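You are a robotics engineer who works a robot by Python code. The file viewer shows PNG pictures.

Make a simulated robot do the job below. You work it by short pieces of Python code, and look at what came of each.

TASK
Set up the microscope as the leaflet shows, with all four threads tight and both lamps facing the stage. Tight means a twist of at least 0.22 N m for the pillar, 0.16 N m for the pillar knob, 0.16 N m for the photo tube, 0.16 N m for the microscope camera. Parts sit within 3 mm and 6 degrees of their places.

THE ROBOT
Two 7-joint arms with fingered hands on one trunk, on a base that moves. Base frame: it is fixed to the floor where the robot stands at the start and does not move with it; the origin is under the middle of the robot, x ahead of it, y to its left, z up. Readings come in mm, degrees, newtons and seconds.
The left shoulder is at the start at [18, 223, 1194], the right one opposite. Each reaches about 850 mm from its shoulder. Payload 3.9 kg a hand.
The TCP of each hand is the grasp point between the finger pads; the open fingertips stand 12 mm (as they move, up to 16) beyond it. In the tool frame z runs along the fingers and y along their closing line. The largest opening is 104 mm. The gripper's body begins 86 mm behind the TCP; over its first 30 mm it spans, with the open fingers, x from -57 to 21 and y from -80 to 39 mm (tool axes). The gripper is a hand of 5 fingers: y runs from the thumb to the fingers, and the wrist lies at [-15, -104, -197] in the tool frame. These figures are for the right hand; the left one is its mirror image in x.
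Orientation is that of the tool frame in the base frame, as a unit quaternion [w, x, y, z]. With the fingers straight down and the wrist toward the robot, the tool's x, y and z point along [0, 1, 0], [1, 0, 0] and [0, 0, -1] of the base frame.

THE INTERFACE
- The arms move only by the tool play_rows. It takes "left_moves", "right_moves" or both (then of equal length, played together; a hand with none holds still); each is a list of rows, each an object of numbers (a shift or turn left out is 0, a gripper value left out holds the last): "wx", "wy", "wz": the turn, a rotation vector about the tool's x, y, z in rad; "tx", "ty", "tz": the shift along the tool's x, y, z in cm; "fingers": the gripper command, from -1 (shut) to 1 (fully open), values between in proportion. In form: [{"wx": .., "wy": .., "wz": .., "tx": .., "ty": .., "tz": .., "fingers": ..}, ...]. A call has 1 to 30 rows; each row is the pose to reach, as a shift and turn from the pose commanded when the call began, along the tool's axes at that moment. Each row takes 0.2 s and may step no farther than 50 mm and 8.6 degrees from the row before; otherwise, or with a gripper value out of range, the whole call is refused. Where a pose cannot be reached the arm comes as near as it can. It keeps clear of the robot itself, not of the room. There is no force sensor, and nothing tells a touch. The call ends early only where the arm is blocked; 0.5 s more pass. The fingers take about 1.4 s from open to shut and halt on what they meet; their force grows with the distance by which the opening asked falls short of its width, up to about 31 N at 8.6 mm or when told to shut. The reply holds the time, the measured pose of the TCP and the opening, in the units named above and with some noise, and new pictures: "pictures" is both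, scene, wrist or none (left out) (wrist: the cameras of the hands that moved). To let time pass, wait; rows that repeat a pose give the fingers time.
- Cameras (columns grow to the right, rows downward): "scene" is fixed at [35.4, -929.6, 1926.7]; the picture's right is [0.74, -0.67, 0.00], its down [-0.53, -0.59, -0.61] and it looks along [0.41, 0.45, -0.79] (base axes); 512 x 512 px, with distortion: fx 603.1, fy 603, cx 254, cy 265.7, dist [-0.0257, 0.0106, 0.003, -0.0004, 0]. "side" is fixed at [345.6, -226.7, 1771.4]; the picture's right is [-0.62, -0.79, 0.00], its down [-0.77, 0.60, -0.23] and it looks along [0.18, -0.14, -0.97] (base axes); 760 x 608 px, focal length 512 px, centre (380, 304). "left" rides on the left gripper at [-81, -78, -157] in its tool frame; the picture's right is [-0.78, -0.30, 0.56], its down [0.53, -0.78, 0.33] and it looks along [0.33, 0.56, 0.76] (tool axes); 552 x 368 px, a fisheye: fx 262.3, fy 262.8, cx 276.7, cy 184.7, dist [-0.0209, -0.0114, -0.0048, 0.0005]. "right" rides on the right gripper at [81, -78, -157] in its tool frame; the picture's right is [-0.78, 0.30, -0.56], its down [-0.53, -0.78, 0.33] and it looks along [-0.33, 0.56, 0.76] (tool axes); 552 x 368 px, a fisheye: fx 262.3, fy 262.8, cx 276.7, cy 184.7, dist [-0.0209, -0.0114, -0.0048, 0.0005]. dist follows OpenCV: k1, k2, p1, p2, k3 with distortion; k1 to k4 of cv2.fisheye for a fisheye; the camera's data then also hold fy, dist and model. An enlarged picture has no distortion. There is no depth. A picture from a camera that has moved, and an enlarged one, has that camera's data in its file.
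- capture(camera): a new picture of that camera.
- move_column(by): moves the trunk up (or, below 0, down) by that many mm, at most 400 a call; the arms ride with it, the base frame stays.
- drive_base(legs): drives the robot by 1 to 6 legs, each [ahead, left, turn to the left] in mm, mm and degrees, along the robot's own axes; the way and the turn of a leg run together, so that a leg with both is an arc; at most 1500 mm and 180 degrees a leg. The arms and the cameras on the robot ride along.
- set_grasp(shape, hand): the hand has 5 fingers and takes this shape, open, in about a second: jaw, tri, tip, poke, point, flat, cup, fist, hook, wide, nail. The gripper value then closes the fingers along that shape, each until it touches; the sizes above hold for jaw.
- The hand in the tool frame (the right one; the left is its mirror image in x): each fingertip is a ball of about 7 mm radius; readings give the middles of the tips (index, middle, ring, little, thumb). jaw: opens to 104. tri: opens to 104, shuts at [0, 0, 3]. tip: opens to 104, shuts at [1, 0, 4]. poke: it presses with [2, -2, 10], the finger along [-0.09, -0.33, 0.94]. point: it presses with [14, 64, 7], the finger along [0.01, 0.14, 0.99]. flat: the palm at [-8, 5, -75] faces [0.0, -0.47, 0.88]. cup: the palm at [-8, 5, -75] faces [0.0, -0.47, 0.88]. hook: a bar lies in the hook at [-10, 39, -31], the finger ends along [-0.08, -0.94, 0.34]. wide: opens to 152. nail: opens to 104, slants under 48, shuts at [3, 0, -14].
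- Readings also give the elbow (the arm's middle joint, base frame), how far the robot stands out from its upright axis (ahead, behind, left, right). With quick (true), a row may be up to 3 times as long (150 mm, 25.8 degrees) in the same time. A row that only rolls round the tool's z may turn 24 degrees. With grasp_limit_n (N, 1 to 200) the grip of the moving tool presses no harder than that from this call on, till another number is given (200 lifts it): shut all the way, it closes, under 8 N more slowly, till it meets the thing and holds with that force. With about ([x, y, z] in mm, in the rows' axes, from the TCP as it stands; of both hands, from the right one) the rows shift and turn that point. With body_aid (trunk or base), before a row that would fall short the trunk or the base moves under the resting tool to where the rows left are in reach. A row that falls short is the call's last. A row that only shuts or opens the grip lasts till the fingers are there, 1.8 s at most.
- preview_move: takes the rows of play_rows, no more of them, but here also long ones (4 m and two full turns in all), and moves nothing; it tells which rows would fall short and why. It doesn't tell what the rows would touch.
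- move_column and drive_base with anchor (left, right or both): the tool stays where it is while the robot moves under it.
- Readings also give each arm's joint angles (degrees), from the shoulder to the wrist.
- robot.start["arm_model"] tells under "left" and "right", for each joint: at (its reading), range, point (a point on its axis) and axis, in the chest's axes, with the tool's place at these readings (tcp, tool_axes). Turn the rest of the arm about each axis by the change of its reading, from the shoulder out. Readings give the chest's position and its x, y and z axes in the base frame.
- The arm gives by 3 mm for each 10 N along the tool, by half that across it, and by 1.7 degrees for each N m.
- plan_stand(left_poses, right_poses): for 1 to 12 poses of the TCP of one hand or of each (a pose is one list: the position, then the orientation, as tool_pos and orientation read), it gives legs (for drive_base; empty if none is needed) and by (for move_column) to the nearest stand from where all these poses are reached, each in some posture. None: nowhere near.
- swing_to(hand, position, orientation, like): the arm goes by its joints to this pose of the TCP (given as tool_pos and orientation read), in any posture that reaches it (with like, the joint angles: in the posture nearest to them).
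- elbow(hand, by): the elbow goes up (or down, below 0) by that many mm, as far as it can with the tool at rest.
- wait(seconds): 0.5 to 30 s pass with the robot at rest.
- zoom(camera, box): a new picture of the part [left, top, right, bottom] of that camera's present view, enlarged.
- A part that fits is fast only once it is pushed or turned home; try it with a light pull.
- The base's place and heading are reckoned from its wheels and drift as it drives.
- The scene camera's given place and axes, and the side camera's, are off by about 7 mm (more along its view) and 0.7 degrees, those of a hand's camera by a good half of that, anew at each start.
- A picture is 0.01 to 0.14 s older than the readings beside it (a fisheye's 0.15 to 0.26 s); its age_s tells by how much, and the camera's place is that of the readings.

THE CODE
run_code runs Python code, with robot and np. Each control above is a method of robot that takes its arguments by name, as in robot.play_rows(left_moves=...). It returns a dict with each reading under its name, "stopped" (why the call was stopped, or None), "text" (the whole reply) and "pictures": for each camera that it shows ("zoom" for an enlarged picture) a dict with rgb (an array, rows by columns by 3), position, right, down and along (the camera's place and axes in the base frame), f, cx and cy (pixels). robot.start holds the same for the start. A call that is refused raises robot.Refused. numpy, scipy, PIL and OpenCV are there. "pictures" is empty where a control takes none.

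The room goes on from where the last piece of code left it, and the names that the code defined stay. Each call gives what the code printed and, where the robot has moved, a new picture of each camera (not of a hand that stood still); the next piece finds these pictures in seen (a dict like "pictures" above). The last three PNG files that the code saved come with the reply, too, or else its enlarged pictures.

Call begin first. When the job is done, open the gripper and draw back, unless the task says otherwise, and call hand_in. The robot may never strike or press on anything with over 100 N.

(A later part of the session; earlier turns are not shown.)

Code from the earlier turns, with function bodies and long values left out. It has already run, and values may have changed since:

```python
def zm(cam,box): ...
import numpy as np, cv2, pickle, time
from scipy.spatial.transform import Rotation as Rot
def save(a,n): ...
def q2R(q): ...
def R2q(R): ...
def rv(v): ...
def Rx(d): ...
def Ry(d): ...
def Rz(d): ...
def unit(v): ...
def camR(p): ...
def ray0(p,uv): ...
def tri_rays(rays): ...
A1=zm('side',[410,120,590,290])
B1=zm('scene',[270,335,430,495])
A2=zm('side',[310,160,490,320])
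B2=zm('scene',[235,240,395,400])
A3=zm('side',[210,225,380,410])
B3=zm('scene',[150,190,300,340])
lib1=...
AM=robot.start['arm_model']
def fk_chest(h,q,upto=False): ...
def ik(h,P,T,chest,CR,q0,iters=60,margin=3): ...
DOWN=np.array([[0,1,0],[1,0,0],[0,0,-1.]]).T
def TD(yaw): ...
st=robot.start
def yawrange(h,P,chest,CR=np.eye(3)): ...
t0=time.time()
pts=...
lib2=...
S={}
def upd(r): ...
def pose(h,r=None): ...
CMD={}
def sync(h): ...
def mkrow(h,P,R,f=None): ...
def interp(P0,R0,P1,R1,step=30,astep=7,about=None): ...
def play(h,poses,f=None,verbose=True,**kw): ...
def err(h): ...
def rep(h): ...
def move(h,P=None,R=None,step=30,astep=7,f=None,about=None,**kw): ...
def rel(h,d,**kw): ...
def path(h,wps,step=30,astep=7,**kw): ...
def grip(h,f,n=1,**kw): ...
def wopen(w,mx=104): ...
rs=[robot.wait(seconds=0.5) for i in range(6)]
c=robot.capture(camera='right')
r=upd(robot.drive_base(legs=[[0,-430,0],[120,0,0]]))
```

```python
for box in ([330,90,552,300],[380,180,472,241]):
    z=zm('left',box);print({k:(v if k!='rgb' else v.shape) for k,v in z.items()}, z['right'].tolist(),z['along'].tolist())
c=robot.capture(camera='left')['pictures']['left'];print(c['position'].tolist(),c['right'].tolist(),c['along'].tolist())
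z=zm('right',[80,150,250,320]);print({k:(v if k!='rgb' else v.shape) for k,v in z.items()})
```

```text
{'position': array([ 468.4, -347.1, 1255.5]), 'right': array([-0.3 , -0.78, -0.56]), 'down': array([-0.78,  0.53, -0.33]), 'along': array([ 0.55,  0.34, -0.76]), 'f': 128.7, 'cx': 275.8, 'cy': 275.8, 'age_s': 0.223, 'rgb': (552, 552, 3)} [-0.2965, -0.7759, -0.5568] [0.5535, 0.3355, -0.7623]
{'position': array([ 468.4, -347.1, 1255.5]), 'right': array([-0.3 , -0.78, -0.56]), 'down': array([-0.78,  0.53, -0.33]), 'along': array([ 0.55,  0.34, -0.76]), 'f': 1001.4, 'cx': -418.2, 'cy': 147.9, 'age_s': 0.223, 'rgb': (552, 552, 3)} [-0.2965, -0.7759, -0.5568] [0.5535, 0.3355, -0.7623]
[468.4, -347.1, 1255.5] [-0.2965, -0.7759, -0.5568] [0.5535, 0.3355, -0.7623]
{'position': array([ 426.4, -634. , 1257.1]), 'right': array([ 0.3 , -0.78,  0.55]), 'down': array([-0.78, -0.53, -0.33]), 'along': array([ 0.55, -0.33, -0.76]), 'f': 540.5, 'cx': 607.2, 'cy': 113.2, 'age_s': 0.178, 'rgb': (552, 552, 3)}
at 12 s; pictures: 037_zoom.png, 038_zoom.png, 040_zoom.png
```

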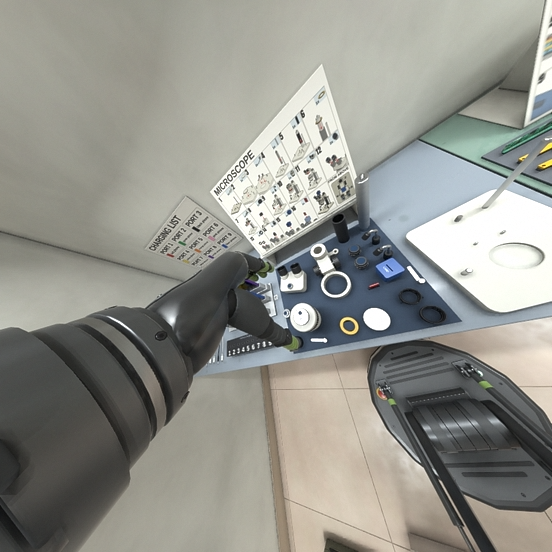

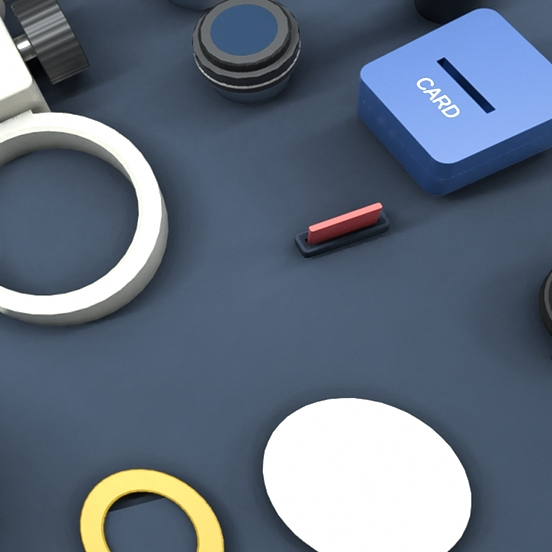

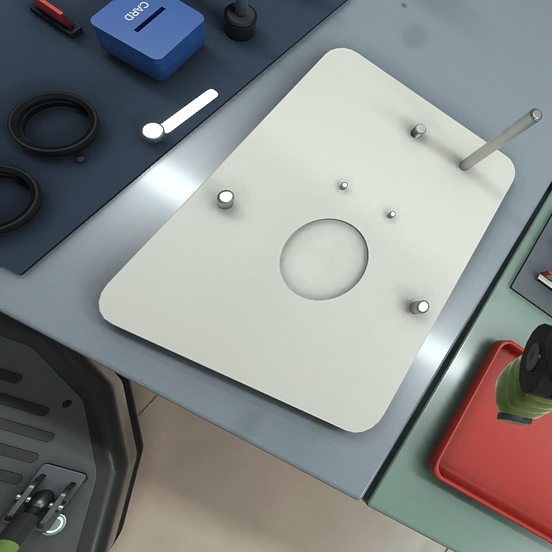

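```python
lib3 = r'''
from scipy.ndimage import map_coordinates, gaussian_filter
CAL=globals().get('CAL') or {c:np.zeros(6) for c in ['side','scene','left','right']}
INTR={'side':dict(f=512.,cx=380.,cy=304.,W=760,H=608),'scene':dict(f=603.1,cx=254.,cy=265.7,W=512,H=512),
      'left':dict(f=262.3,cx=276.7,cy=184.7,W=552,H=368),'right':dict(f=262.3,cx=276.7,cy=184.7,W=552,H=368)}
def cpose(p,cal=None):
    c=(cal or CAL)[p['cam']]
    if '_R' not in p:p['_R']=camR(p)
    R=p['_R']; return np.array(p['position'],float)+R@c[:3],R@rv(c[3:])
def proj(p,X,cal=None):
    o,R=cpose(p,cal);Y=(np.array(X,float)-o)@R
    return np.stack([p['f']*Y[...,0]/Y[...,2]+p['cx'],p['f']*Y[...,1]/Y[...,2]+p['cy']],-1)
def ray(p,uv):
    o,R=cpose(p);return o,unit(R@np.array([(uv[0]-p['cx'])/p['f'],(uv[1]-p['cy'])/p['f'],1.0]))
def onplane(p,uv,z=None,P=None,n=(0,0,1)):
    o,d=ray(p,uv);P=np.array([0,0,z]) if P is None else np.array(P);n=np.array(n,float)
    return o+d*((P-o)@n)/(d@n)
def tri(*a): return tri_rays([ray(p,uv) for p,uv in a])
HC={'right':(np.array([81,-78,-157.]),camR(dict(right=[-0.78,0.30,-0.56],down=[-0.53,-0.78,0.33],along=[-0.33,0.56,0.76]))),
    'left':(np.array([-81,-78,-157.]),camR(dict(right=[-0.78,-0.30,0.56],down=[0.53,-0.78,0.33],along=[0.33,0.56,0.76])))}
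def campose(cam,PR=None):
    if cam in HC:
        P,R=PR or pose(cam);o=P+R@HC[cam][0];Rc=R@HC[cam][1]
    else:
        p=robot.start['pictures'][cam];o=np.array(p['position']);Rc=camR(p)
    c=CAL[cam];return o+Rc@c[:3],Rc@rv(c[3:])
def rawpx(cam,X,PR=None):
    o,R=campose(cam,PR);Y=(np.array(X,float)-o)@R;I=INTR[cam]
    if cam in HC:
        rr=np.hypot(Y[0],Y[1])+1e-9;th=np.arctan2(rr,Y[2]);td=th*(1-0.0209*th**2-0.0114*th**4-0.0048*th**6+0.0005*th**8)
        return np.array([I['cx']+I['f']*td*Y[0]/rr,I['cy']+I['f']*td*Y[1]/rr]),np.linalg.norm(Y)
    x,y=Y[0]/Y[2],Y[1]/Y[2]
    if cam=='scene':
        r2=x*x+y*y;k=1-0.0257*r2+0.0106*r2*r2;x,y=x*k,y*k
    return np.array([I['cx']+I['f']*x,I['cy']+I['f']*y]),Y[2]
def look(cam,X,size=100):
    uv,d=rawpx(cam,X);I=INTR[cam];s=max(size*I['f']/d/2,12)
    s=min(s,I['H']/2)
    u=np.clip(uv[0],s,I['W']-s);v=np.clip(uv[1],s,I['H']-s)
    p=dict(robot.zoom(camera=cam,box=[int(round(u-s)),int(round(v-s)),int(round(u+s)),int(round(v+s))])['pictures']['zoom']);p['cam']=cam
    if cam in HC:p['tool']=pose(cam)
    return p
def basis(n):
    n=unit(n);a=np.cross(n,[0,1,0]) if abs(n[1])<0.9 else np.cross(n,[1,0,0]);a=unit(a);return a,np.cross(n,a)
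def circ(C,r,n=(0,0,1),N=72):
    a,b=basis(n);t=np.linspace(0,2*np.pi,N,endpoint=False)
    return np.array(C,float)+r*(np.outer(np.cos(t),a)+np.outer(np.sin(t),b))
def grads(p,sig=1.0):
    k='_g%.1f'%sig
    if k not in p:
        im=np.sqrt(p['rgb'].astype(np.float32)+4)*16
        im=cv2.GaussianBlur(im,(0,0),sig);p[k]=(cv2.Sobel(im,cv2.CV_32F,1,0,ksize=3)/8,cv2.Sobel(im,cv2.CV_32F,0,1,ksize=3)/8)
    return p[k]
def samp(im,uv):
    sh=uv.shape[:-1];u=uv.reshape(-1,2).astype(np.float32);n=len(u);m=int(np.ceil(n/1000))*1000
    u=np.vstack([u,np.zeros((m-n,2),np.float32)]).reshape(-1,1000,2)
    o=cv2.remap(im,u[...,0],u[...,1],cv2.INTER_LINEAR,borderMode=cv2.BORDER_CONSTANT,borderValue=0)
    return o.reshape(m,-1)[:n].reshape(sh+(-1,))
def enorm(uv):
    t=np.roll(uv,-1,0)-np.roll(uv,1,0);n=np.stack([t[:,1],-t[:,0]],1);return n/np.linalg.norm(n,axis=1)[:,None]
def escore(p,uv,nr,sig=1.0,cap=None):
    gx,gy=grads(p,sig);g=samp(gx,uv)*nr[...,0:1]+samp(gy,uv)*nr[...,1:2]
    return np.sqrt(np.linalg.norm(g,axis=-1))
def findcirc(p,C,r,n=(0,0,1),rng=8,rs=(1,)):
    # 2D search for the picture of a circle; rng in mm. gives centre px, score, radius
    c0=proj(p,C);o,R=cpose(p);k=p['f']/((np.array(C)-o)@R[:,2]);best=None
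    for s in rs:
        uv=proj(p,circ(C,r*s,n,48));nr=enorm(uv);w=rng*k;stp=max(1.,w/25)
        g=np.arange(-w,w+stp,stp);D=np.stack(np.meshgrid(g,g),-1).reshape(-1,2)
        sc=escore(p,uv[None]+D[:,None],nr[None],1.5 if stp>1.3 else 1.0).mean(1);d=D[sc.argmax()]
        g=np.arange(-2,2.1,0.25)*max(1,stp/1.5);D=d+np.stack(np.meshgrid(g,g),-1).reshape(-1,2)
        sc=escore(p,uv[None]+D[:,None],nr[None]).mean(1);i=sc.argmax()
        if best is None or sc[i]>best[1]:best=(c0+D[i],float(sc[i]),r*s)
    return best
def draw(p,curves=(),pts=(),col=(255,0,0),scale=1,gamma=1.0,off=(0,0)):
    im=p['rgb']
    if gamma!=1:im=(255*(im/255.)**gamma).astype(np.uint8)
    im=np.ascontiguousarray(im).copy()
    if scale!=1:im=cv2.resize(im,None,fx=scale,fy=scale,interpolation=cv2.INTER_CUBIC)
    cols=[(255,0,0),(0,255,0),(255,0,255),(0,255,255),(255,160,0)]
    for i,c in enumerate(curves):
        uv=(proj(p,c)+off+0.5)*scale-0.5
        for u in uv:
            if np.all(np.abs(u)<5000):cv2.circle(im,(int(round(u[0]*8)),int(round(u[1]*8))),6,cols[i%5],-1,cv2.LINE_AA,3)
    for X in pts:
        u=(proj(p,X)+off+0.5)*scale-0.5
        if np.all(np.abs(u)<5000):cv2.drawMarker(im,(int(round(u[0])),int(round(u[1]))),col,cv2.MARKER_CROSS,9,1)
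    return im
def crop(im,c,s,out=None):
    M=np.array([[1,0,s-c[0]],[0,1,s-c[1]]],float);k=1 if out is None else out/(2*s)
    return cv2.warpAffine(im,M*k,(int(2*s*k),int(2*s*k)),flags=cv2.INTER_CUBIC)
def tile(ims,nc=2):
    h=max(i.shape[0] for i in ims);w=max(i.shape[1] for i in ims);nr=(len(ims)+nc-1)//nc
    T=np.zeros((h*nr,w*nc,3),np.uint8)
    for k,i in enumerate(ims):T[k//nc*h:k//nc*h+i.shape[0],k%nc*w:k%nc*w+i.shape[1]]=i
    return T
NS=globals().get('NS') or [0]
def show(*ims,nc=None):
    NS[0]+=1;ims=[i['rgb'] if isinstance(i,dict) else i for i in ims];save(tile(ims,nc or min(len(ims),2)),'v%03d.png'%NS[0])
'''
open('lib3.py','w').write(lib3); exec(lib3)
for p in (A1,A2,A3):p['cam']='side'
for p in (B1,B2,B3):p['cam']='scene'
F={'lampL':[(A1,(295,437)),(B1,(127,162)),3.5],'lampR':[(A1,(523,289)),(B1,(303,351)),3.5],'recess':[(A1,(402,376)),(B1,(209,268)),30.3],
'eye1':[(A2,(286,267)),(B2,(230,198)),11.3],'eye2':[(A2,(242,185)),(B2,(289,168)),11.3],'clip1':[(A2,(540,367)),(B2,(190,396)),5.5],
'z1':[(A3,(383,329)),(B3,(217,185)),6.6],'z2':[(A3,(399,366)),(B3,(188,196)),6.6],'port':[(A3,(253,188)),(B3,(342,125)),7.4],'ptube':[(A3,(250,372)),(B3,(197,147)),7.6],'washer':[(A3,(614,358)),(B3,(235,414)),25]}
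FX={};FR={};ims=[]
for n,(a,b,r) in F.items():
    X,_=tri(a,b);Xa=onplane(a[0],a[1],X[2])
    uv,sc,rr=findcirc(a[0],Xa,r,rng=2,rs=np.linspace(0.85,1.15,21));FX[n]=X;FR[n]=rr
    print(n,X,uv,round(sc,2),round(rr,2))
    ims.append(crop(draw(a[0],[circ(onplane(a[0],uv,X[2]),rr,N=24)]),uv,max(25,rr*2.3),150))
show(*ims,nc=6)
t0=time.time();p=look('left',FX['eye1'],150);print(time.time()-t0)
```

```text
lampL [ 500.34 -594.28  798.55] [295.93 436.43] 6.63 3.45
lampR [ 488.17 -753.56  801.31] [522.99 288.24] 6.7 3.45
recess [ 494.09 -674.52  778.91] [401.28 375.78] 4.85 30.75
eye1 [ 640.77 -447.96  807.4 ] [285.2  266.45] 3.72 11.47
eye2 [ 691.01 -457.82  807.15] [241.99 189.74] 3.4 13.0
clip1 [ 523.31 -528.53  773.64] [540.53 366.78] 7.57 5.66
z1 [ 570.09 -210.76  855.28] [383.39 329.39] 7.46 6.9
z2 [ 548.27 -205.72  856.32] [398.86 365.61] 6.48 6.8
port [ 695.23 -199.26  812.87] [252.86 188.36] 7.95 7.96
ptube [ 612.06 -133.45  795.59] [249.59 371.84] 8.19 7.83
washer [ 494.57 -309.85  760.79] [614.46 357.21] 7.46 25.0
1.602748155593872
at 12 s; pictures: v001.png
```

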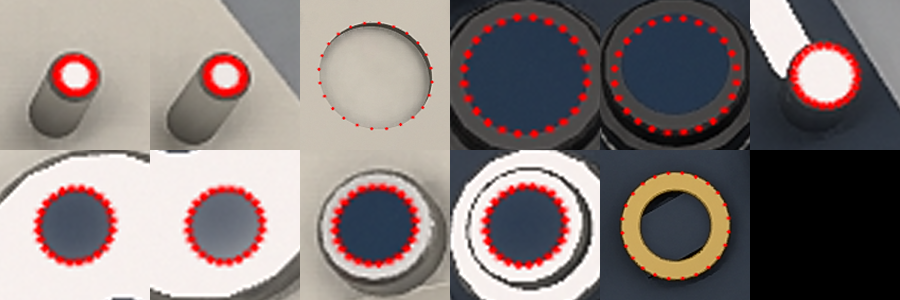

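```python
G={'base':((520,-675,790),260),'eye':((610,-485,795),260),'zoom':((620,-180,830),260),'wash':((490,-330,760),150)}
# rough mask of the hand in the raw right picture
HM=np.array([(270,150),(330,120),(400,140),(480,215),(552,220),(552,368),(390,368),(355,290),(240,325),(222,300),(300,215)],np.float32)
def visible(cam,X,m=8):
    uv,d=rawpx(cam,X)
    if cam=='left':uv=np.array([552-uv[0],uv[1]])
    if not(40<uv[0]<512 and 15<uv[1]<353):return False
    if np.hypot(uv[0]-276,uv[1]-184)>225:return False
    return cv2.pointPolygonTest(HM,(float(uv[0]),float(uv[1])),True)<-m
V=[];NP=[0]
def collect(cam):
    NP[0]+=1;o=[]
    for g,(X,s) in G.items():
        if visible(cam,X,0) and rawpx(cam,X)[1]<750:
            p=look(cam,X,s);p['pid']=NP[0];p['g']=g;p['vis']=[n for n in FX if visible(cam,FX[n])];V.append(p);o.append(g)
    print(o)
collect('left');collect('right')
move('left',[450,-60,1080],TD(-20));collect('left')
for P,R in [((560,-740,1020),TD(35)),((580,-600,1050),TD(80)),((600,-640,1040),TD(125)),((540,-540,1030),TD(20)),((530,-420,1020),TD(-10)),((540,-740,990),Ry(-25)@TD(0)),((500,-760,1000),TD(-45))]:
    move('right',P,R);collect('right')
```

```text
['eye', 'zoom', 'wash']
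['base', 'eye']
left P [ 447.9  -59.1 1080.2] err [-2.1  0.9  0.2] rot [ 0.04 -0.25  0.05] w 103.4 q [100 100 -78 132  94 -70  14]
['eye', 'zoom', 'wash']
right P [ 556.5 -739.1 1020.3] err [-3.5  0.9  0.3] rot [ 0.04 -0.41  0.08] w 103.7 q [-28 110  23 113 108 -39  -7]
['base', 'eye', 'wash']
right P [ 578.6 -599.8 1048. ] err [-1.4  0.2 -2. ] rot [ 0.13  0.22 -0.1 ] w 103.7 q [-54 130  53  98 140 -52 -54]
['base', 'eye', 'zoom', 'wash']
right P [ 599.2 -639.4 1039.5] err [-0.8  0.6 -0.5] rot [-0.07 -0.14 -0.09] w 103.7 q [ -68  141   60   71  147  -88 -103]
['base', 'eye']
right P [ 538.9 -538.4 1030.6] err [-1.1  1.6  0.6] rot [-0.2  -0.28  0.36] w 103.7 q [-38 145  39 128  69 -38  79]
['base', 'eye', 'zoom', 'wash']
right P [ 534.5 -483.3 1025.2] err [  4.5 -63.3   5.2] rot [ 0.01  0.16 15.68] w 103.7 q [-66 147  73 126  64 -75  93]
['base', 'eye', 'zoom', 'wash']
right P [ 628.1 -787.9  993.4] err [ 88.1 -47.9   3.4] rot [ 0.01 -0.23 15.74] w 103.7 q [-41 100  26 111  45 -14  50]
[]
right P [ 597.5 -816.4 1004.5] err [ 97.5 -56.4   4.5] rot [ 0.04 -0.11 15.83] w 103.7 q [-41 115  33 112  64 -61  80]
['base']
at 32 s; pictures: scene, right, left, side, 071_zoom.png, 072_zoom.png, 075_zoom.png
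```

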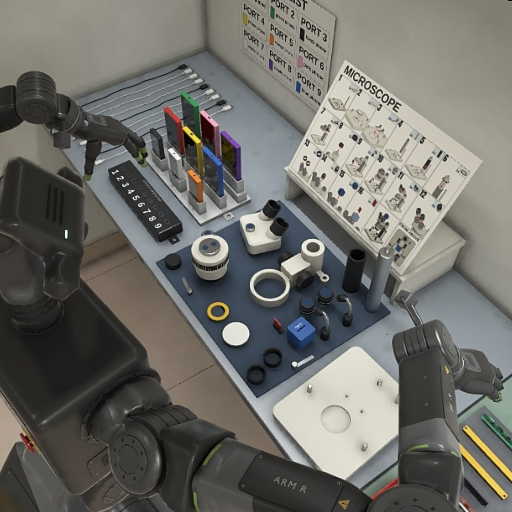

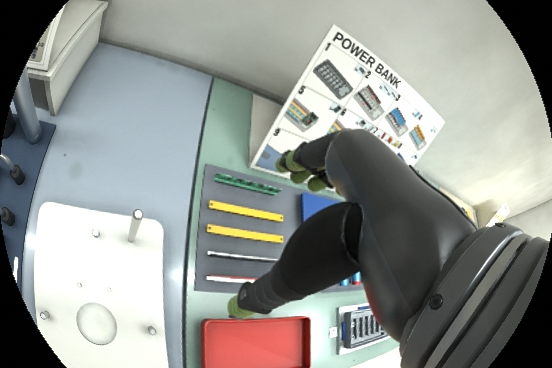

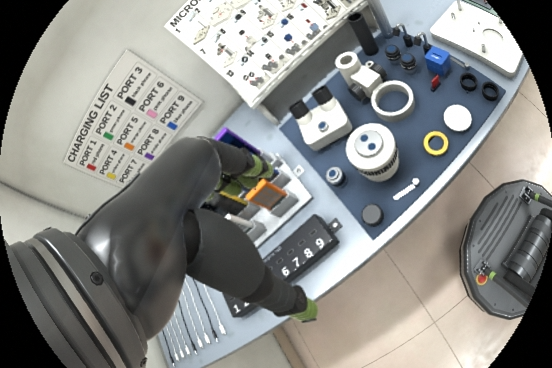

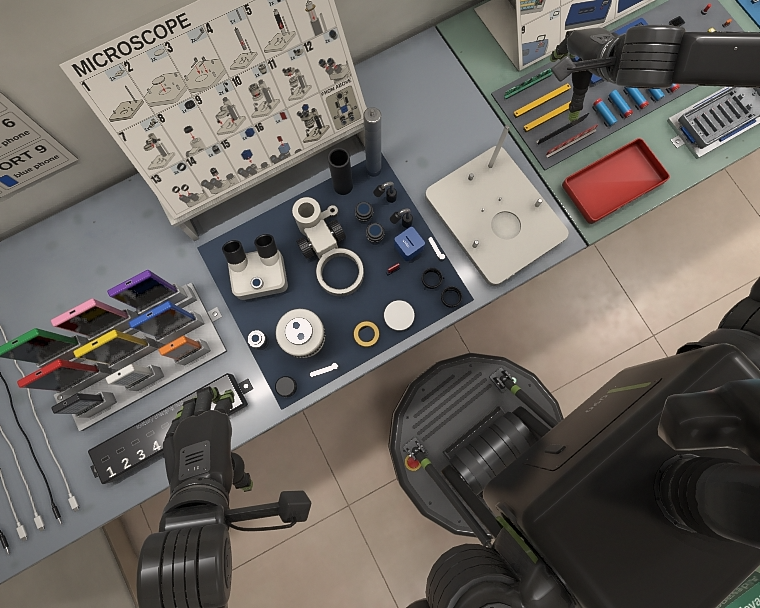

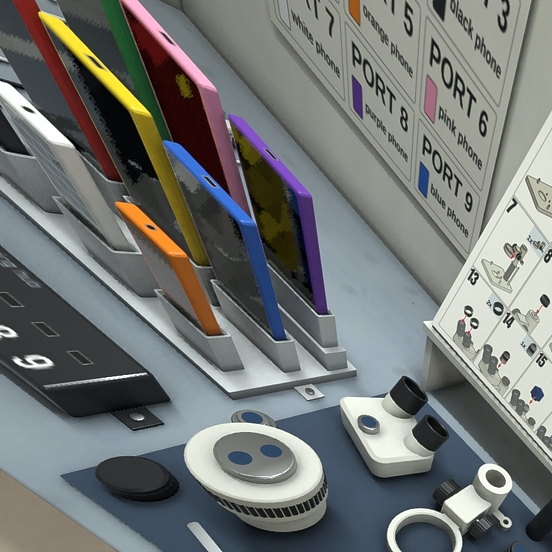

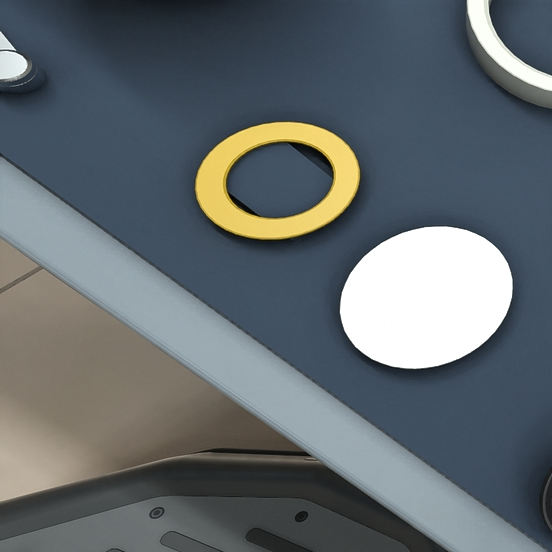

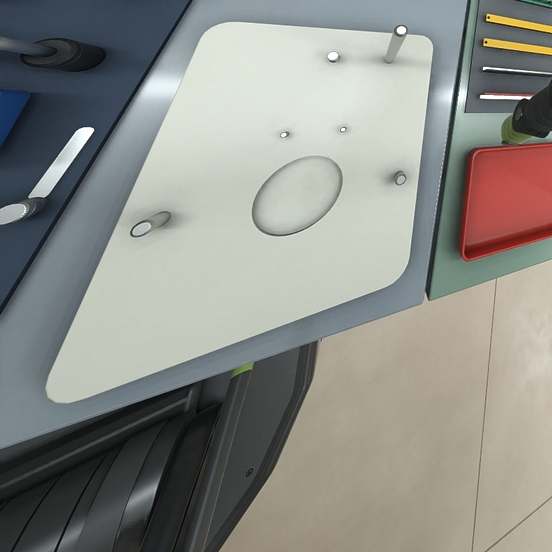

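```python
print(S['r']['text']); print(S['r'].keys())
sync('right')
pv=robot.preview_move(right_moves=[mkrow('right',(530,-420,1020),TD(-10))]);print(pv)
```

```text
t: 31.6
left_tool_pos: [448.7, -61.9, 1078.8]
left_orientation: [0.001, 0.819, 0.574, 0.002]
left_gripper_width: 103.4
left_shape: jaw
left_fingertips: [[-6.1, 57.9, 3.6], [11.2, 59.2, 3.5], [28.1, 59.1, -0.4], [42.7, 56.7, -18.3], [-0.5, -59.6, 2.3]]
left_joint angles: [100.9, 99.9, -78.8, 131.9, 93.8, -69.9, 14.1]
left_elbow: [102.8, 131.8, 1186.9]
right_tool_pos: [597.5, -816.4, 1004.5]
right_orientation: [0.0, 0.862, 0.506, 0.001]
right_gripper_width: 103.7
right_shape: jaw
right_fingertips: [[6.4, 58.2, 3.7], [-10.9, 58.3, 3.9], [-28.4, 58.9, -0.2], [-43.4, 56.8, -18.8], [0.0, -59.0, 1.8]]
right_joint angles: [-41.2, 114.7, 33.4, 112.1, 64.2, -61.0, 80.5]
right_elbow: [251.5, -931.8, 1288.5]
right joints allow a turn about the tool's z of: [130.0, -180.0]
trunk travel left (down, up): [-305.0, 87.0]
robot x, y, heading: [121.9, -416.3, -0.2]
stands out: [541.0, 364.0, 617.0, 594.0]
chest position: [99.7, -415.9, 1191.5]
chest axes: [[0.9996, -0.0004, -0.0276], [0.0004, 1.0, -0.0004], [0.0276, 0.0004, 0.9996]]
dict_keys(['stopped', 'text', 't', 'left_tool_pos', 'left_orientation', 'left_gripper_width', 'left_shape', 'left_fingertips', 'left_joint angles', 'left_elbow', 'right_tool_pos', 'right_orientation', 'right_gripper_width', 'right_shape', 'right_fingertips', 'right_joint angles', 'right_elbow', "right joints allow a turn about the tool's z of", 'trunk travel left (down, up)', 'robot x, y, heading', 'stands out', 'chest position', 'chest axes', 'pictures'])
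{'stopped': None, 'text': 'right hand would fall short: row 1 (row 1: joint 1, 2 at its end (1 is at the shoulder); short by 103.0 mm and 4.0 degrees; another posture of the arm reaches the last pose; with body_aid the robot looks for a place from which the rows are in reach)\nright fingertips at the last pose, as now bent (base frame): [[588.0, -426.0, 1017.0], [586.0, -443.0, 1016.0], [583.0, -460.0, 1020.0], [579.0, -474.0, 1039.0], [472.0, -412.0, 1018.0]]', 'right hand would fall short': 'row 1 (row 1: joint 1, 2 at its end (1 is at the shoulder); short by 103.0 mm and 4.0 degrees; another posture of the arm reaches the last pose; with body_aid the robot looks for a place from which the rows are in reach)', 'right fingertips at the last pose, as now bent (base frame)': [[588.0, -426.0, 1017.0], [586.0, -443.0, 1016.0], [583.0, -460.0, 1020.0], [579.0, -474.0, 1039.0], [472.0, -412.0, 1018.0]], 'pictures': {}}
at 32 s; pictures: scene, side
```

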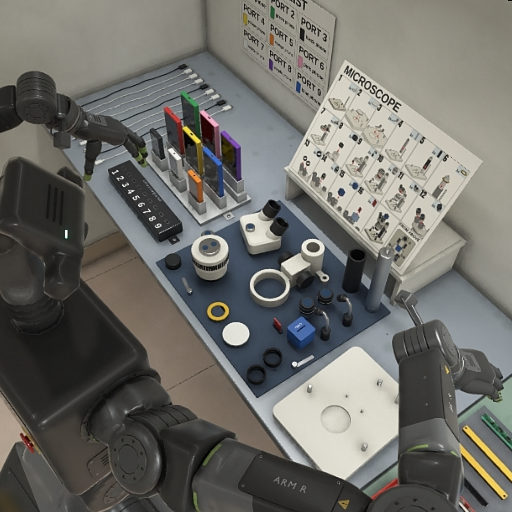

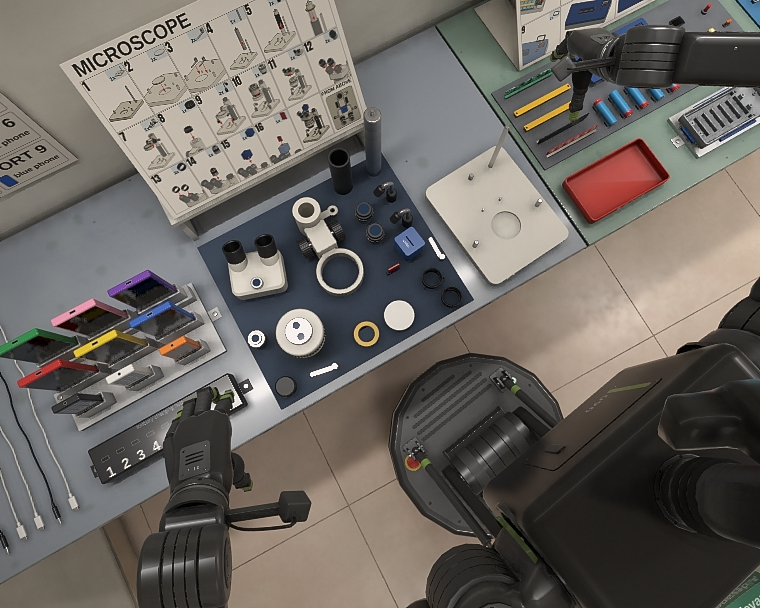

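```python
lib4 = r'''
def _rod(a,t):
    K=np.array([[0,-a[2],a[1]],[a[2],0,-a[0]],[-a[1],a[0],0]])
    return np.eye(3)+np.sin(t)[:,None,None]*K+(1-np.cos(t))[:,None,None]*(K@K)
def fkb(h,Q):
    m=AM[h];N=len(Q);R=np.tile(np.eye(3),(N,1,1));t=np.zeros((N,3));pts=[];axs=[]
    for i in range(7):
        p=np.array(m['point'][i]);a=unit(m['axis'][i]);pts.append(R@p+t);axs.append(R@a)
        Ri=_rod(a,np.radians(Q[:,i]-m['at'][i]));t=t+np.einsum('nij,nj->ni',R,p-Ri@p);R=R@Ri
    return R@np.array(m['tcp'])+t,R@np.array(m['tool_axes']).T,np.stack(pts,1),np.stack(axs,1)
def chest():
    return np.array(S['r']['chest position']),np.array(S['r']['chest axes']).T
def ikb(h,P,T,Q,iters=50,margin=1,dz=0):
    c,CR=chest();c=c+[0,0,dz];Pc=CR.T@(np.array(P)-c);Tc=CR.T@T;rg=np.array(AM[h]['range']);Q=np.array(Q,float)
    for it in range(iters):
        p,R,pts,axs=fkb(h,Q);e=np.c_[(Pc-p)/300,Rot.from_matrix(Tc@R.transpose(0,2,1)).as_rotvec()]
        J=np.concatenate([np.cross(axs,p[:,None]-pts)/300,axs],2).transpose(0,2,1);w=np.ones((len(Q),7))
        for k in range(2):
            Jw=J*w[:,None];dq=np.einsum('nji,nj->ni',Jw,np.linalg.solve(Jw@Jw.transpose(0,2,1)+1e-3*np.eye(6),e[...,None])[...,0])
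            w[((Q<=rg[:,0]+margin+.01)&(dq<0))|((Q>=rg[:,1]-margin-.01)&(dq>0))]=0
        dq*=np.minimum(1,0.4/(np.abs(dq).max(1)+1e-9))[:,None];Q=np.clip(Q+np.degrees(dq),rg[:,0]+margin,rg[:,1]-margin)
    ok=np.linalg.norm(e,axis=1)<4e-3
    return Q,ok,pts[:,3]@CR.T+c
def postures(h,P,T,N=150,dz=0,pr=True):
    rg=np.array(AM[h]['range']);rng=np.random.default_rng(0)
    Q0=np.array([60,50,-50,90,40,-50,40])+rng.normal(size=(N,7))*np.array([45,35,50,25,70,45,80]);Q0=np.clip(Q0,rg[:,0]+5,rg[:,1]-5)
    Q,ok,E=ikb(h,P,T,Q0,dz=dz);Q=Q[ok];E=E[ok]
    mg=np.minimum(Q-rg[:,0],rg[:,1]-Q);mg[:,3]+=15;mg=mg.min(1);o=np.argsort(-mg);out=[]
    for i in o:
        if all(np.abs(Q[i]-q).max()>25 for q,_,_ in out):out.append((Q[i],mg[i],E[i]))
    if pr:
        for q,m,e in out[:8]:print(np.round(q).astype(int),'margin %.0f'%m,'elbow',np.round(e))
    return out
class Short(Exception):pass
_play0=globals().get('_play0') or play
def play(h,poses,f=None,verbose=True,tol=(12,5),**kw):
    r=None;S['stop']=False
    while poses:
        ch=[]
        for p in poses[:30]:
            if np.linalg.norm(Rot.from_matrix(CMD[h][1].T@p[1]).as_rotvec())>2.9:break
            ch.append(p)
        poses=poses[len(ch):]
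        r=upd(robot.play_rows(**{h+'_moves':[mkrow(h,p[0],p[1],f) for p in ch]},**kw))
        CMD[h]=(np.array(ch[-1][0],float),ch[-1][1]);e,w=err(h)
        extra=[k for k in r if k not in STDK and 'joints allow' not in k]
        for k in extra:print('NOTE',k,':',r[k])
        if r['stopped'] or np.linalg.norm(e)>tol[0] or np.linalg.norm(w)>tol[1] or any('short' in k for k in extra):
            print('STOPPED',r['stopped']);rep(h);sync(h);S['stop']=True;raise Short(str(r['stopped']))
    if verbose:rep(h)
    return r
STDK=set(robot.start.keys())
def go(h,P=None,R=None,**kw):
    P0,R0=CMD[h];sync(h)
    return move(h,P0 if P is None else P,R0 if R is None else R,**kw)
def settle(h,P=None,R=None,n=2,tol=0.35,verbose=True):
    # free air only: bring the measured pose to P,R
    P=CMD[h][0] if P is None else np.array(P,float);R=CMD[h][1] if R is None else R
    for i in range(n):
        Pm,Rm=pose(h)
        if np.linalg.norm(Pm-P)<tol and np.degrees(np.linalg.norm(Rot.from_matrix(Rm@R.T).as_rotvec()))<0.2:break
        sync(h);move(h,P,R,verbose=False)
    CMD[h]=(P,R)
    if verbose:rep(h)
def swing(h,P,R,like=None):
    kw={} if like is None else dict(like=[float(x) for x in like])
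    r=upd(robot.swing_to(hand=h,position=[float(x) for x in P],orientation=R2q(R),**kw));CMD[h]=(np.array(P,float),R)
    if r['stopped']:print('STOPPED',r['stopped'])
    rep(h);sync(h)
def refresh(t=0.5):
    return upd(robot.wait(seconds=t))
'''
open('lib4.py','w').write(lib4); exec(lib4)
for P,R in [((550,-750,1080),TD(0)),((530,-420,1020),TD(10)),((490,-675,790),TD(0)),((490,-385,770),TD(30))]:
    print(P);postures('right',P,R)
```

```text
(550, -750, 1080)
[-22 109  31 122  81 -59  48] margin 37 elbow [ 201. -943. 1292.]
[ 123   79 -108  122   77  -71   45] margin 37 elbow [ 213. -954. 1231.]
[ 99  79 -81 122  75 -76  44] margin 37 elbow [ 220. -954. 1206.]
[ 76  77 -56 122  72 -81  43] margin 34 elbow [ 228. -952. 1180.]
[ 54  70 -27 122  68 -91  39] margin 24 elbow [ 247. -941. 1131.]
[ -8 132   3 122  93 -33  50] margin 15 elbow [ 196. -880. 1405.]
[ 146   75 -134  122 -101   65 -133] margin 13 elbow [ 206. -950. 1263.]
[ 151   74 -140  122   80  -63   47] margin 7 elbow [ 204. -948. 1272.]
(530, -420, 1020)
[ 115   22 -109  121   65  -71   96] margin 38 elbow [ 426. -741. 1311.]
[ 90  24 -83 121  55 -93  84] margin 22 elbow [ 446. -754. 1186.]
[ 150   -5 -144  121   75  -27  117] margin 3 elbow [ 323. -599. 1461.]
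[  65   16  -58  121   38 -112   65] margin 3 elbow [ 430. -712. 1059.]
[ 152   -7 -146  121 -106   24  -61] margin 1 elbow [ 315. -586. 1464.]
(490, -675, 790)
[  71   67 -113  126   14  -56   91] margin 33 elbow [ 274. -930. 1134.]
[ 49  68 -87 126  16 -59  80] margin 33 elbow [ 243. -934. 1098.]
[ 27  66 -61 126  17 -61  70] margin 33 elbow [ 212. -928. 1059.]
[  7  57 -35 126  18 -66  55] margin 33 elbow [ 173. -905. 1005.]
[ -7  29  -7 126  15 -75  23] margin 33 elbow [ 113. -796.  905.]
[ -7   4   9 126   9 -81  -5] margin 27 elbow [ 109. -661.  866.]
[  93   60 -139  126   11  -53  106] margin 8 elbow [ 316. -913. 1181.]
[  0 -19  24 126   2 -83 -31] margin 4 elbow [ 147. -538.  879.]
(490, -385, 770)
[ 53  24 -92 110  18 -68  66] margin 47 elbow [ 380. -750. 1000.]
[ 30  19 -65 110  11 -74  41] margin 41 elbow [ 296. -728.  918.]
[ 11   6 -43 110   1 -77  16] margin 29 elbow [ 207. -656.  871.]
[  78   17 -120  110   22  -59   93] margin 27 elbow [ 447. -715. 1109.]
[  80   16 -123  110 -158   58  -84] margin 6 elbow [ 451. -708. 1120.]
[ -4 -18 -22 110 -10 -74 -15] margin 5 elbow [ 127. -529.  882.]
[  99   -3 -146  110   20  -47  130] margin 1 elbow [ 465. -608. 1220.]
[  50   24  -88  110 -163   69 -118] margin 1 elbow [ 370. -750.  988.]
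at 32 s; pictures: none, as the robot has not moved
```

```python
go('right',(520,-790,1110),TD(0))
swing('right',(550,-750,1090),TD(0),[76,77,-56,122,72,-81,43])
for P,R in [((540,-740,1010),Ry(-25)@TD(10)),((500,-740,1000),TD(-25)),((540,-440,1020),TD(0))]:
    go('right',P,R);collect('right')
go('right',(520,-800,1080),TD(0))
postures('left',(560,-400,1030),TD(-20))
```

```text
right P [ 520.5 -791.1 1110.6] err [ 0.5 -1.1  0.6] rot [-0.08 -0.08  0.  ] w 103.7 q [-15  96  37 122  84 -73  37]
right P [ 548.9 -749.6 1089.8] err [-1.1  0.4 -0.2] rot [ 0.16  0.   -0.16] w 103.7 q [-20 109  36 121  85 -64  46]
right P [ 540.3 -740.6 1009.6] err [ 0.3 -0.6 -0.4] rot [-0.02  0.   -0.04] w 103.7 q [-25  78  26 138  39 -49  46]
['base', 'eye']
right P [ 499.8 -739.7 1000.8] err [-0.2  0.3  0.8] rot [-0.35 -0.09  0.25] w 103.7 q [-25 112  26 138  62 -72  93]
['base']
NOTE right hand out of reach, approached as far as the arm can : row 10 (row 10: joint 1, 2 at its end (1 is at the shoulder); short by 30.0 mm and 2.0 degrees)
STOPPED None
right P [ 533.1 -497.6 1016.7] err [ -6.9 -57.6  -3.3] rot [ 0.57 -0.08 -4.46] w 103.7 q [-66 146  76 127  66 -83 101]
Traceback (most recent call last):
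  File "code16", line 5, in <module>
    go('right',P,R);collect('right')
    ~~^^^^^^^^^^^^^
Short: None
at 43 s; pictures: scene, right, side, 082_zoom.png, 083_zoom.png, 085_zoom.png
```

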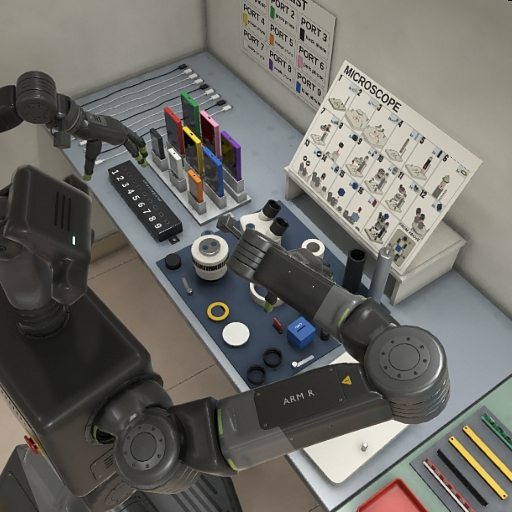

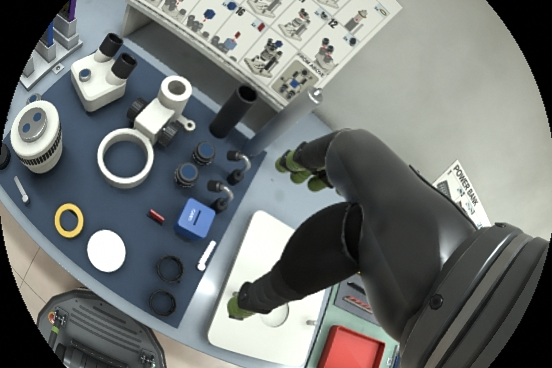

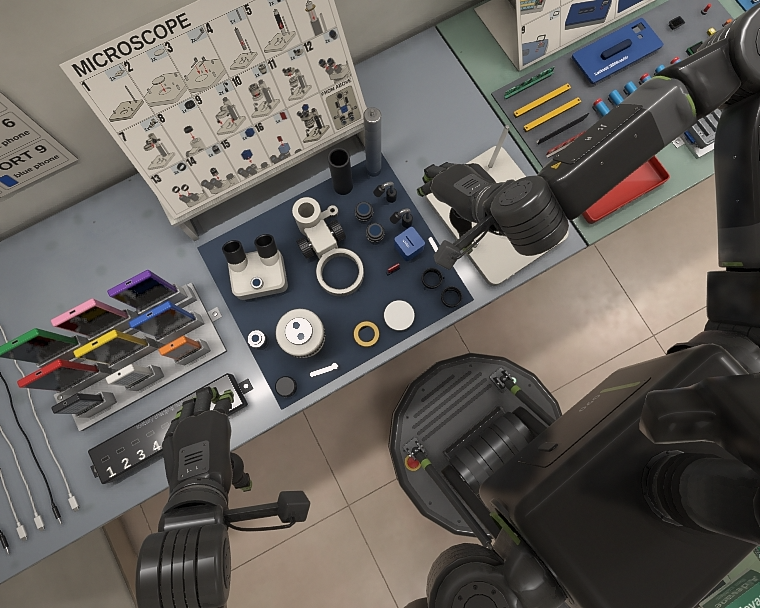

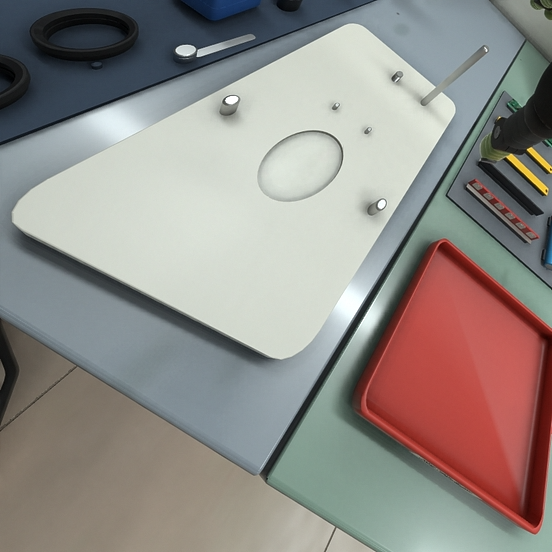

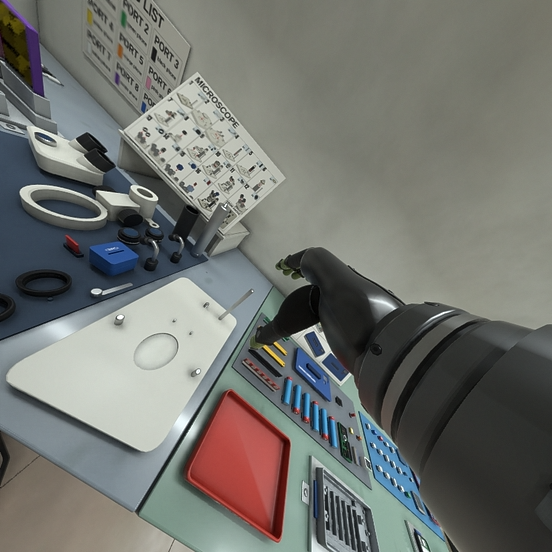

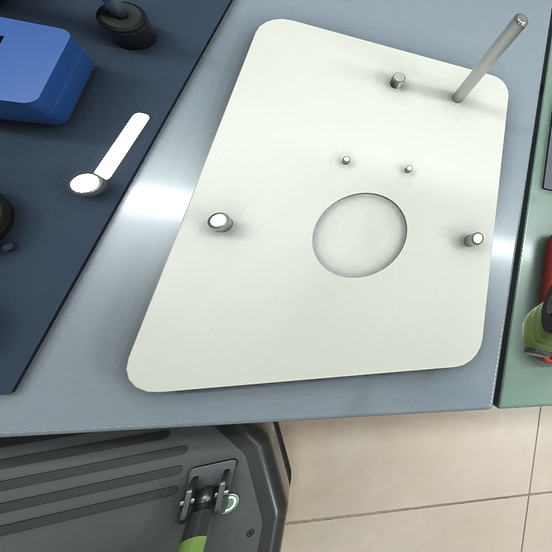

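```python
collect('right')
go('right',(500,-740,1010),TD(-20))
go('right',(540,-740,1010),Ry(-25)@TD(10))
r=upd(robot.elbow(hand='right',by=-150));print({k:r[k] for k in r if k not in STDK or 'right_' in k or k=='stopped'})
go('right',(540,-700,1020),TD(10))
go('right',(540,-440,1020),TD(0));collect('right')
go('right',(520,-760,1060),TD(0))
postures('left',(560,-400,1030),TD(-20))
```

```text
['eye', 'wash']
right P [ 501.1 -740.5 1010.7] err [ 1.1 -0.5  0.7] rot [-0.23  0.12  0.3 ] w 103.7 q [-40 103  46 137  63 -78  80]
right P [ 539.9 -740.  1011.6] err [-0.1  0.   1.6] rot [-0.23 -0.12 -0.16] w 103.7 q [-42  83  40 139  36 -46  52]
{'stopped': None, 'right_tool_pos': [540.0, -739.6, 1011.4], 'right_orientation': [0.166, 0.63, 0.746, 0.138], 'right_gripper_width': 103.7, 'right_shape': 'jaw', 'right_fingertips': [[6.4, 58.2, 3.7], [-10.9, 58.3, 3.9], [-28.4, 58.9, -0.2], [-43.4, 56.8, -18.8], [0.0, -59.0, 1.8]], 'right_joint angles': [-3.0, 56.3, 16.9, 138.7, 43.6, -66.2, 23.9], 'right_elbow': [147.8, -915.8, 996.0]}
right P [ 540.5 -699.4 1019.9] err [ 0.5  0.6 -0.1] rot [-0.    0.   -0.18] w 103.7 q [ 41  58 -17 128  61 -95  33]
right P [ 539.3 -441.3 1022.8] err [-0.7 -1.3  2.8] rot [ 0.16 -0.16  0.32] w 103.7 q [  89   24  -79  121   55 -102   89]
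['base', 'eye', 'zoom', 'wash']
right P [ 519.9 -761.3 1058.9] err [-0.1 -1.3 -1.1] rot [ 0.08 -0.08 -0.08] w 103.7 q [ 88  85 -68 128  75 -77  44]
[107  29 -96 117  67 -72  74] margin 42 elbow [ 429.  -50. 1247.]
[ 84  27 -71 117  56 -92  63] margin 23 elbow [ 442.  -62. 1138.]
[ 134   19 -126  117   77  -46   84] margin 21 elbow [ 385.  -98. 1373.]
[  62   13  -45  117   38 -111   45] margin 4 elbow [ 427. -130. 1022.]
[ 150    2 -146  117   84  -20   91] margin 1 elbow [ 329. -189. 1443.]
[ 150    2 -146  117  -96   20  -89] margin 1 elbow [ 329. -189. 1443.]
at 57 s; pictures: scene, right, side, 096_zoom.png, 097_zoom.png, 098_zoom.png
```

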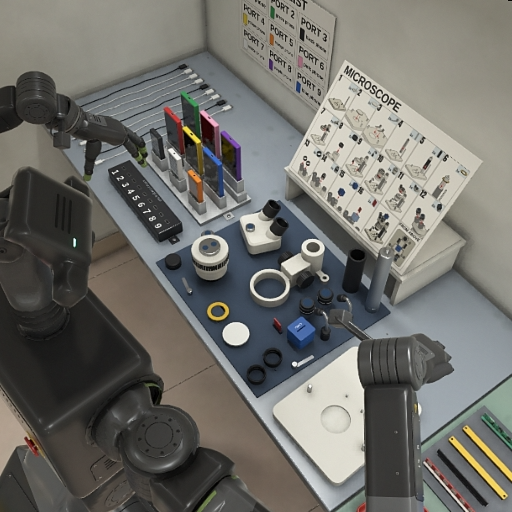

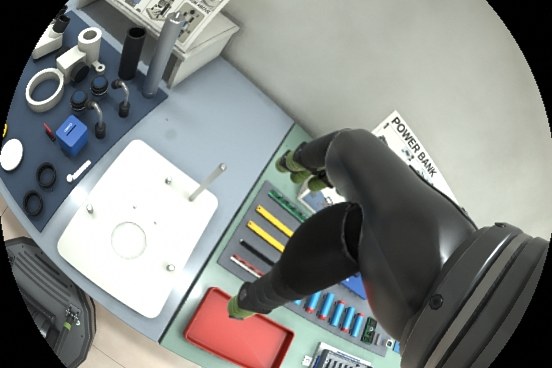

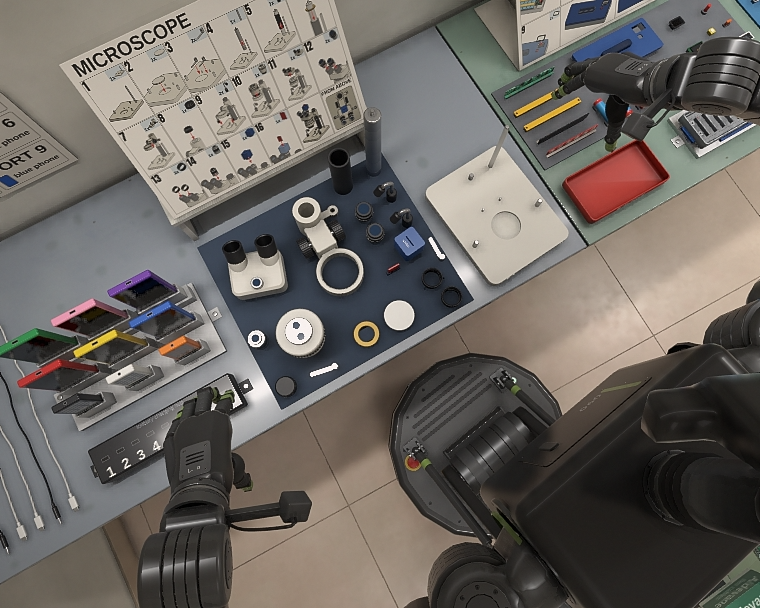

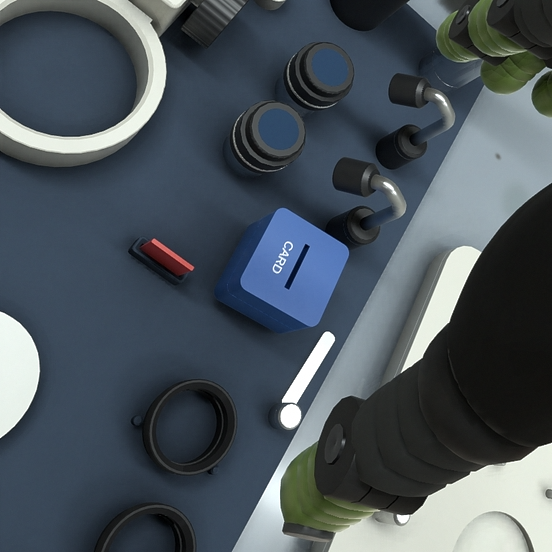

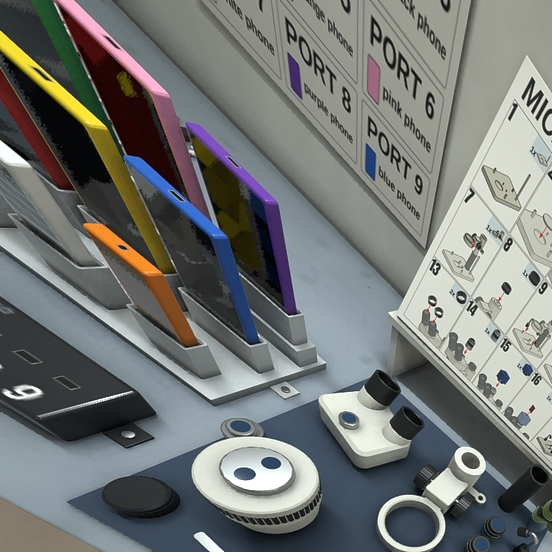

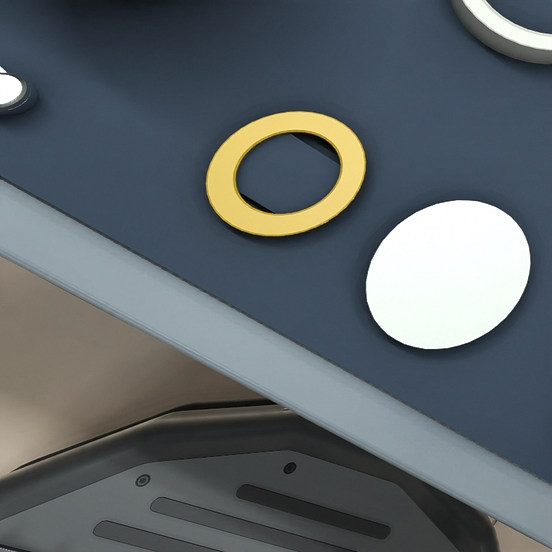

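```python
for cam in ('side','scene'):
    NP[0]+=1
    for g,(X,s) in G.items():
        p=look(cam,X,max(s,220));p['pid']=NP[0];p['g']=g;p['vis']=list(FX);V.append(p)
go('right',(500,-850,1060),TD(0))
for P,R in [((530,-170,1030),TD(-10)),((560,-300,1030),TD(-60)),((540,-400,1020),TD(-10)),((540,-500,1010),TD(-35)),((560,-440,1010),Rz(-60)@Ry(-25)@TD(0)),((580,-330,1040),TD(25)),((560,-280,1040),TD(-110))]:
    go('left',P,R);collect('left')
go('left',(500,-150,1080),TD(-20))
pickle.dump((V,FX,FR),open('V.pkl','wb'))
```

```text
right P [ 497.2 -848.4 1060.2] err [-2.8  1.6  0.2] rot [-0.16  0.16 -0.  ] w 103.7 q [ 86  98 -67 121  84 -70  26]
left P [ 532.  -168.8 1027.7] err [ 2.   1.2 -2.3] rot [ 0.1   0.24 -0.23] w 103.4 q [ 82  71 -66 131  68 -78  49]
['eye', 'zoom', 'wash']
left P [ 560.  -300.2 1030.7] err [ 0.  -0.2  0.7] rot [0.05 0.25 0.02] w 103.4 q [ 83  50 -68 113  89 -69   2]
['base', 'eye', 'zoom', 'wash']
left P [ 540.1 -400.  1019.9] err [ 0.1  0.  -0.1] rot [-0.32  0.03  0.18] w 103.4 q [ 88  26 -77 121  56 -96  80]
['base', 'eye', 'wash']
left P [ 540.8 -501.4 1010.1] err [ 0.8 -1.4  0.1] rot [ 0.26 -0.25  0.18] w 103.4 q [ 88  15 -79 110  57 -82  59]
['base', 'eye']
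left P [ 559.3 -438.8 1011.5] err [-0.7  1.2  1.5] rot [-0.08 -0.13  0.05] w 103.4 q [ 76  42 -76 120  58 -40  26]
['base', 'eye']
left P [ 579.9 -329.8 1039.1] err [-0.1  0.2 -0.9] rot [0.18 0.29 0.  ] w 103.4 q [  93   27  -79  113   59 -111  102]
['eye', 'zoom', 'wash']
left P [ 561.  -281.4 1040.2] err [ 1.  -1.4  0.2] rot [-0.21  0.15 -0.51] w 103.4 q [ 86  42 -68  91 118 -89 -59]
['base', 'eye', 'zoom', 'wash']
left P [ 497.7 -149.  1078.6] err [-2.3  1.  -1.4] rot [ 0.1  -0.35  0.3 ] w 103.4 q [ 90  79 -64 132  84 -77  35]
at 80 s; pictures: scene, right, left, side, 135_zoom.png, 136_zoom.png, 137_zoom.png
```

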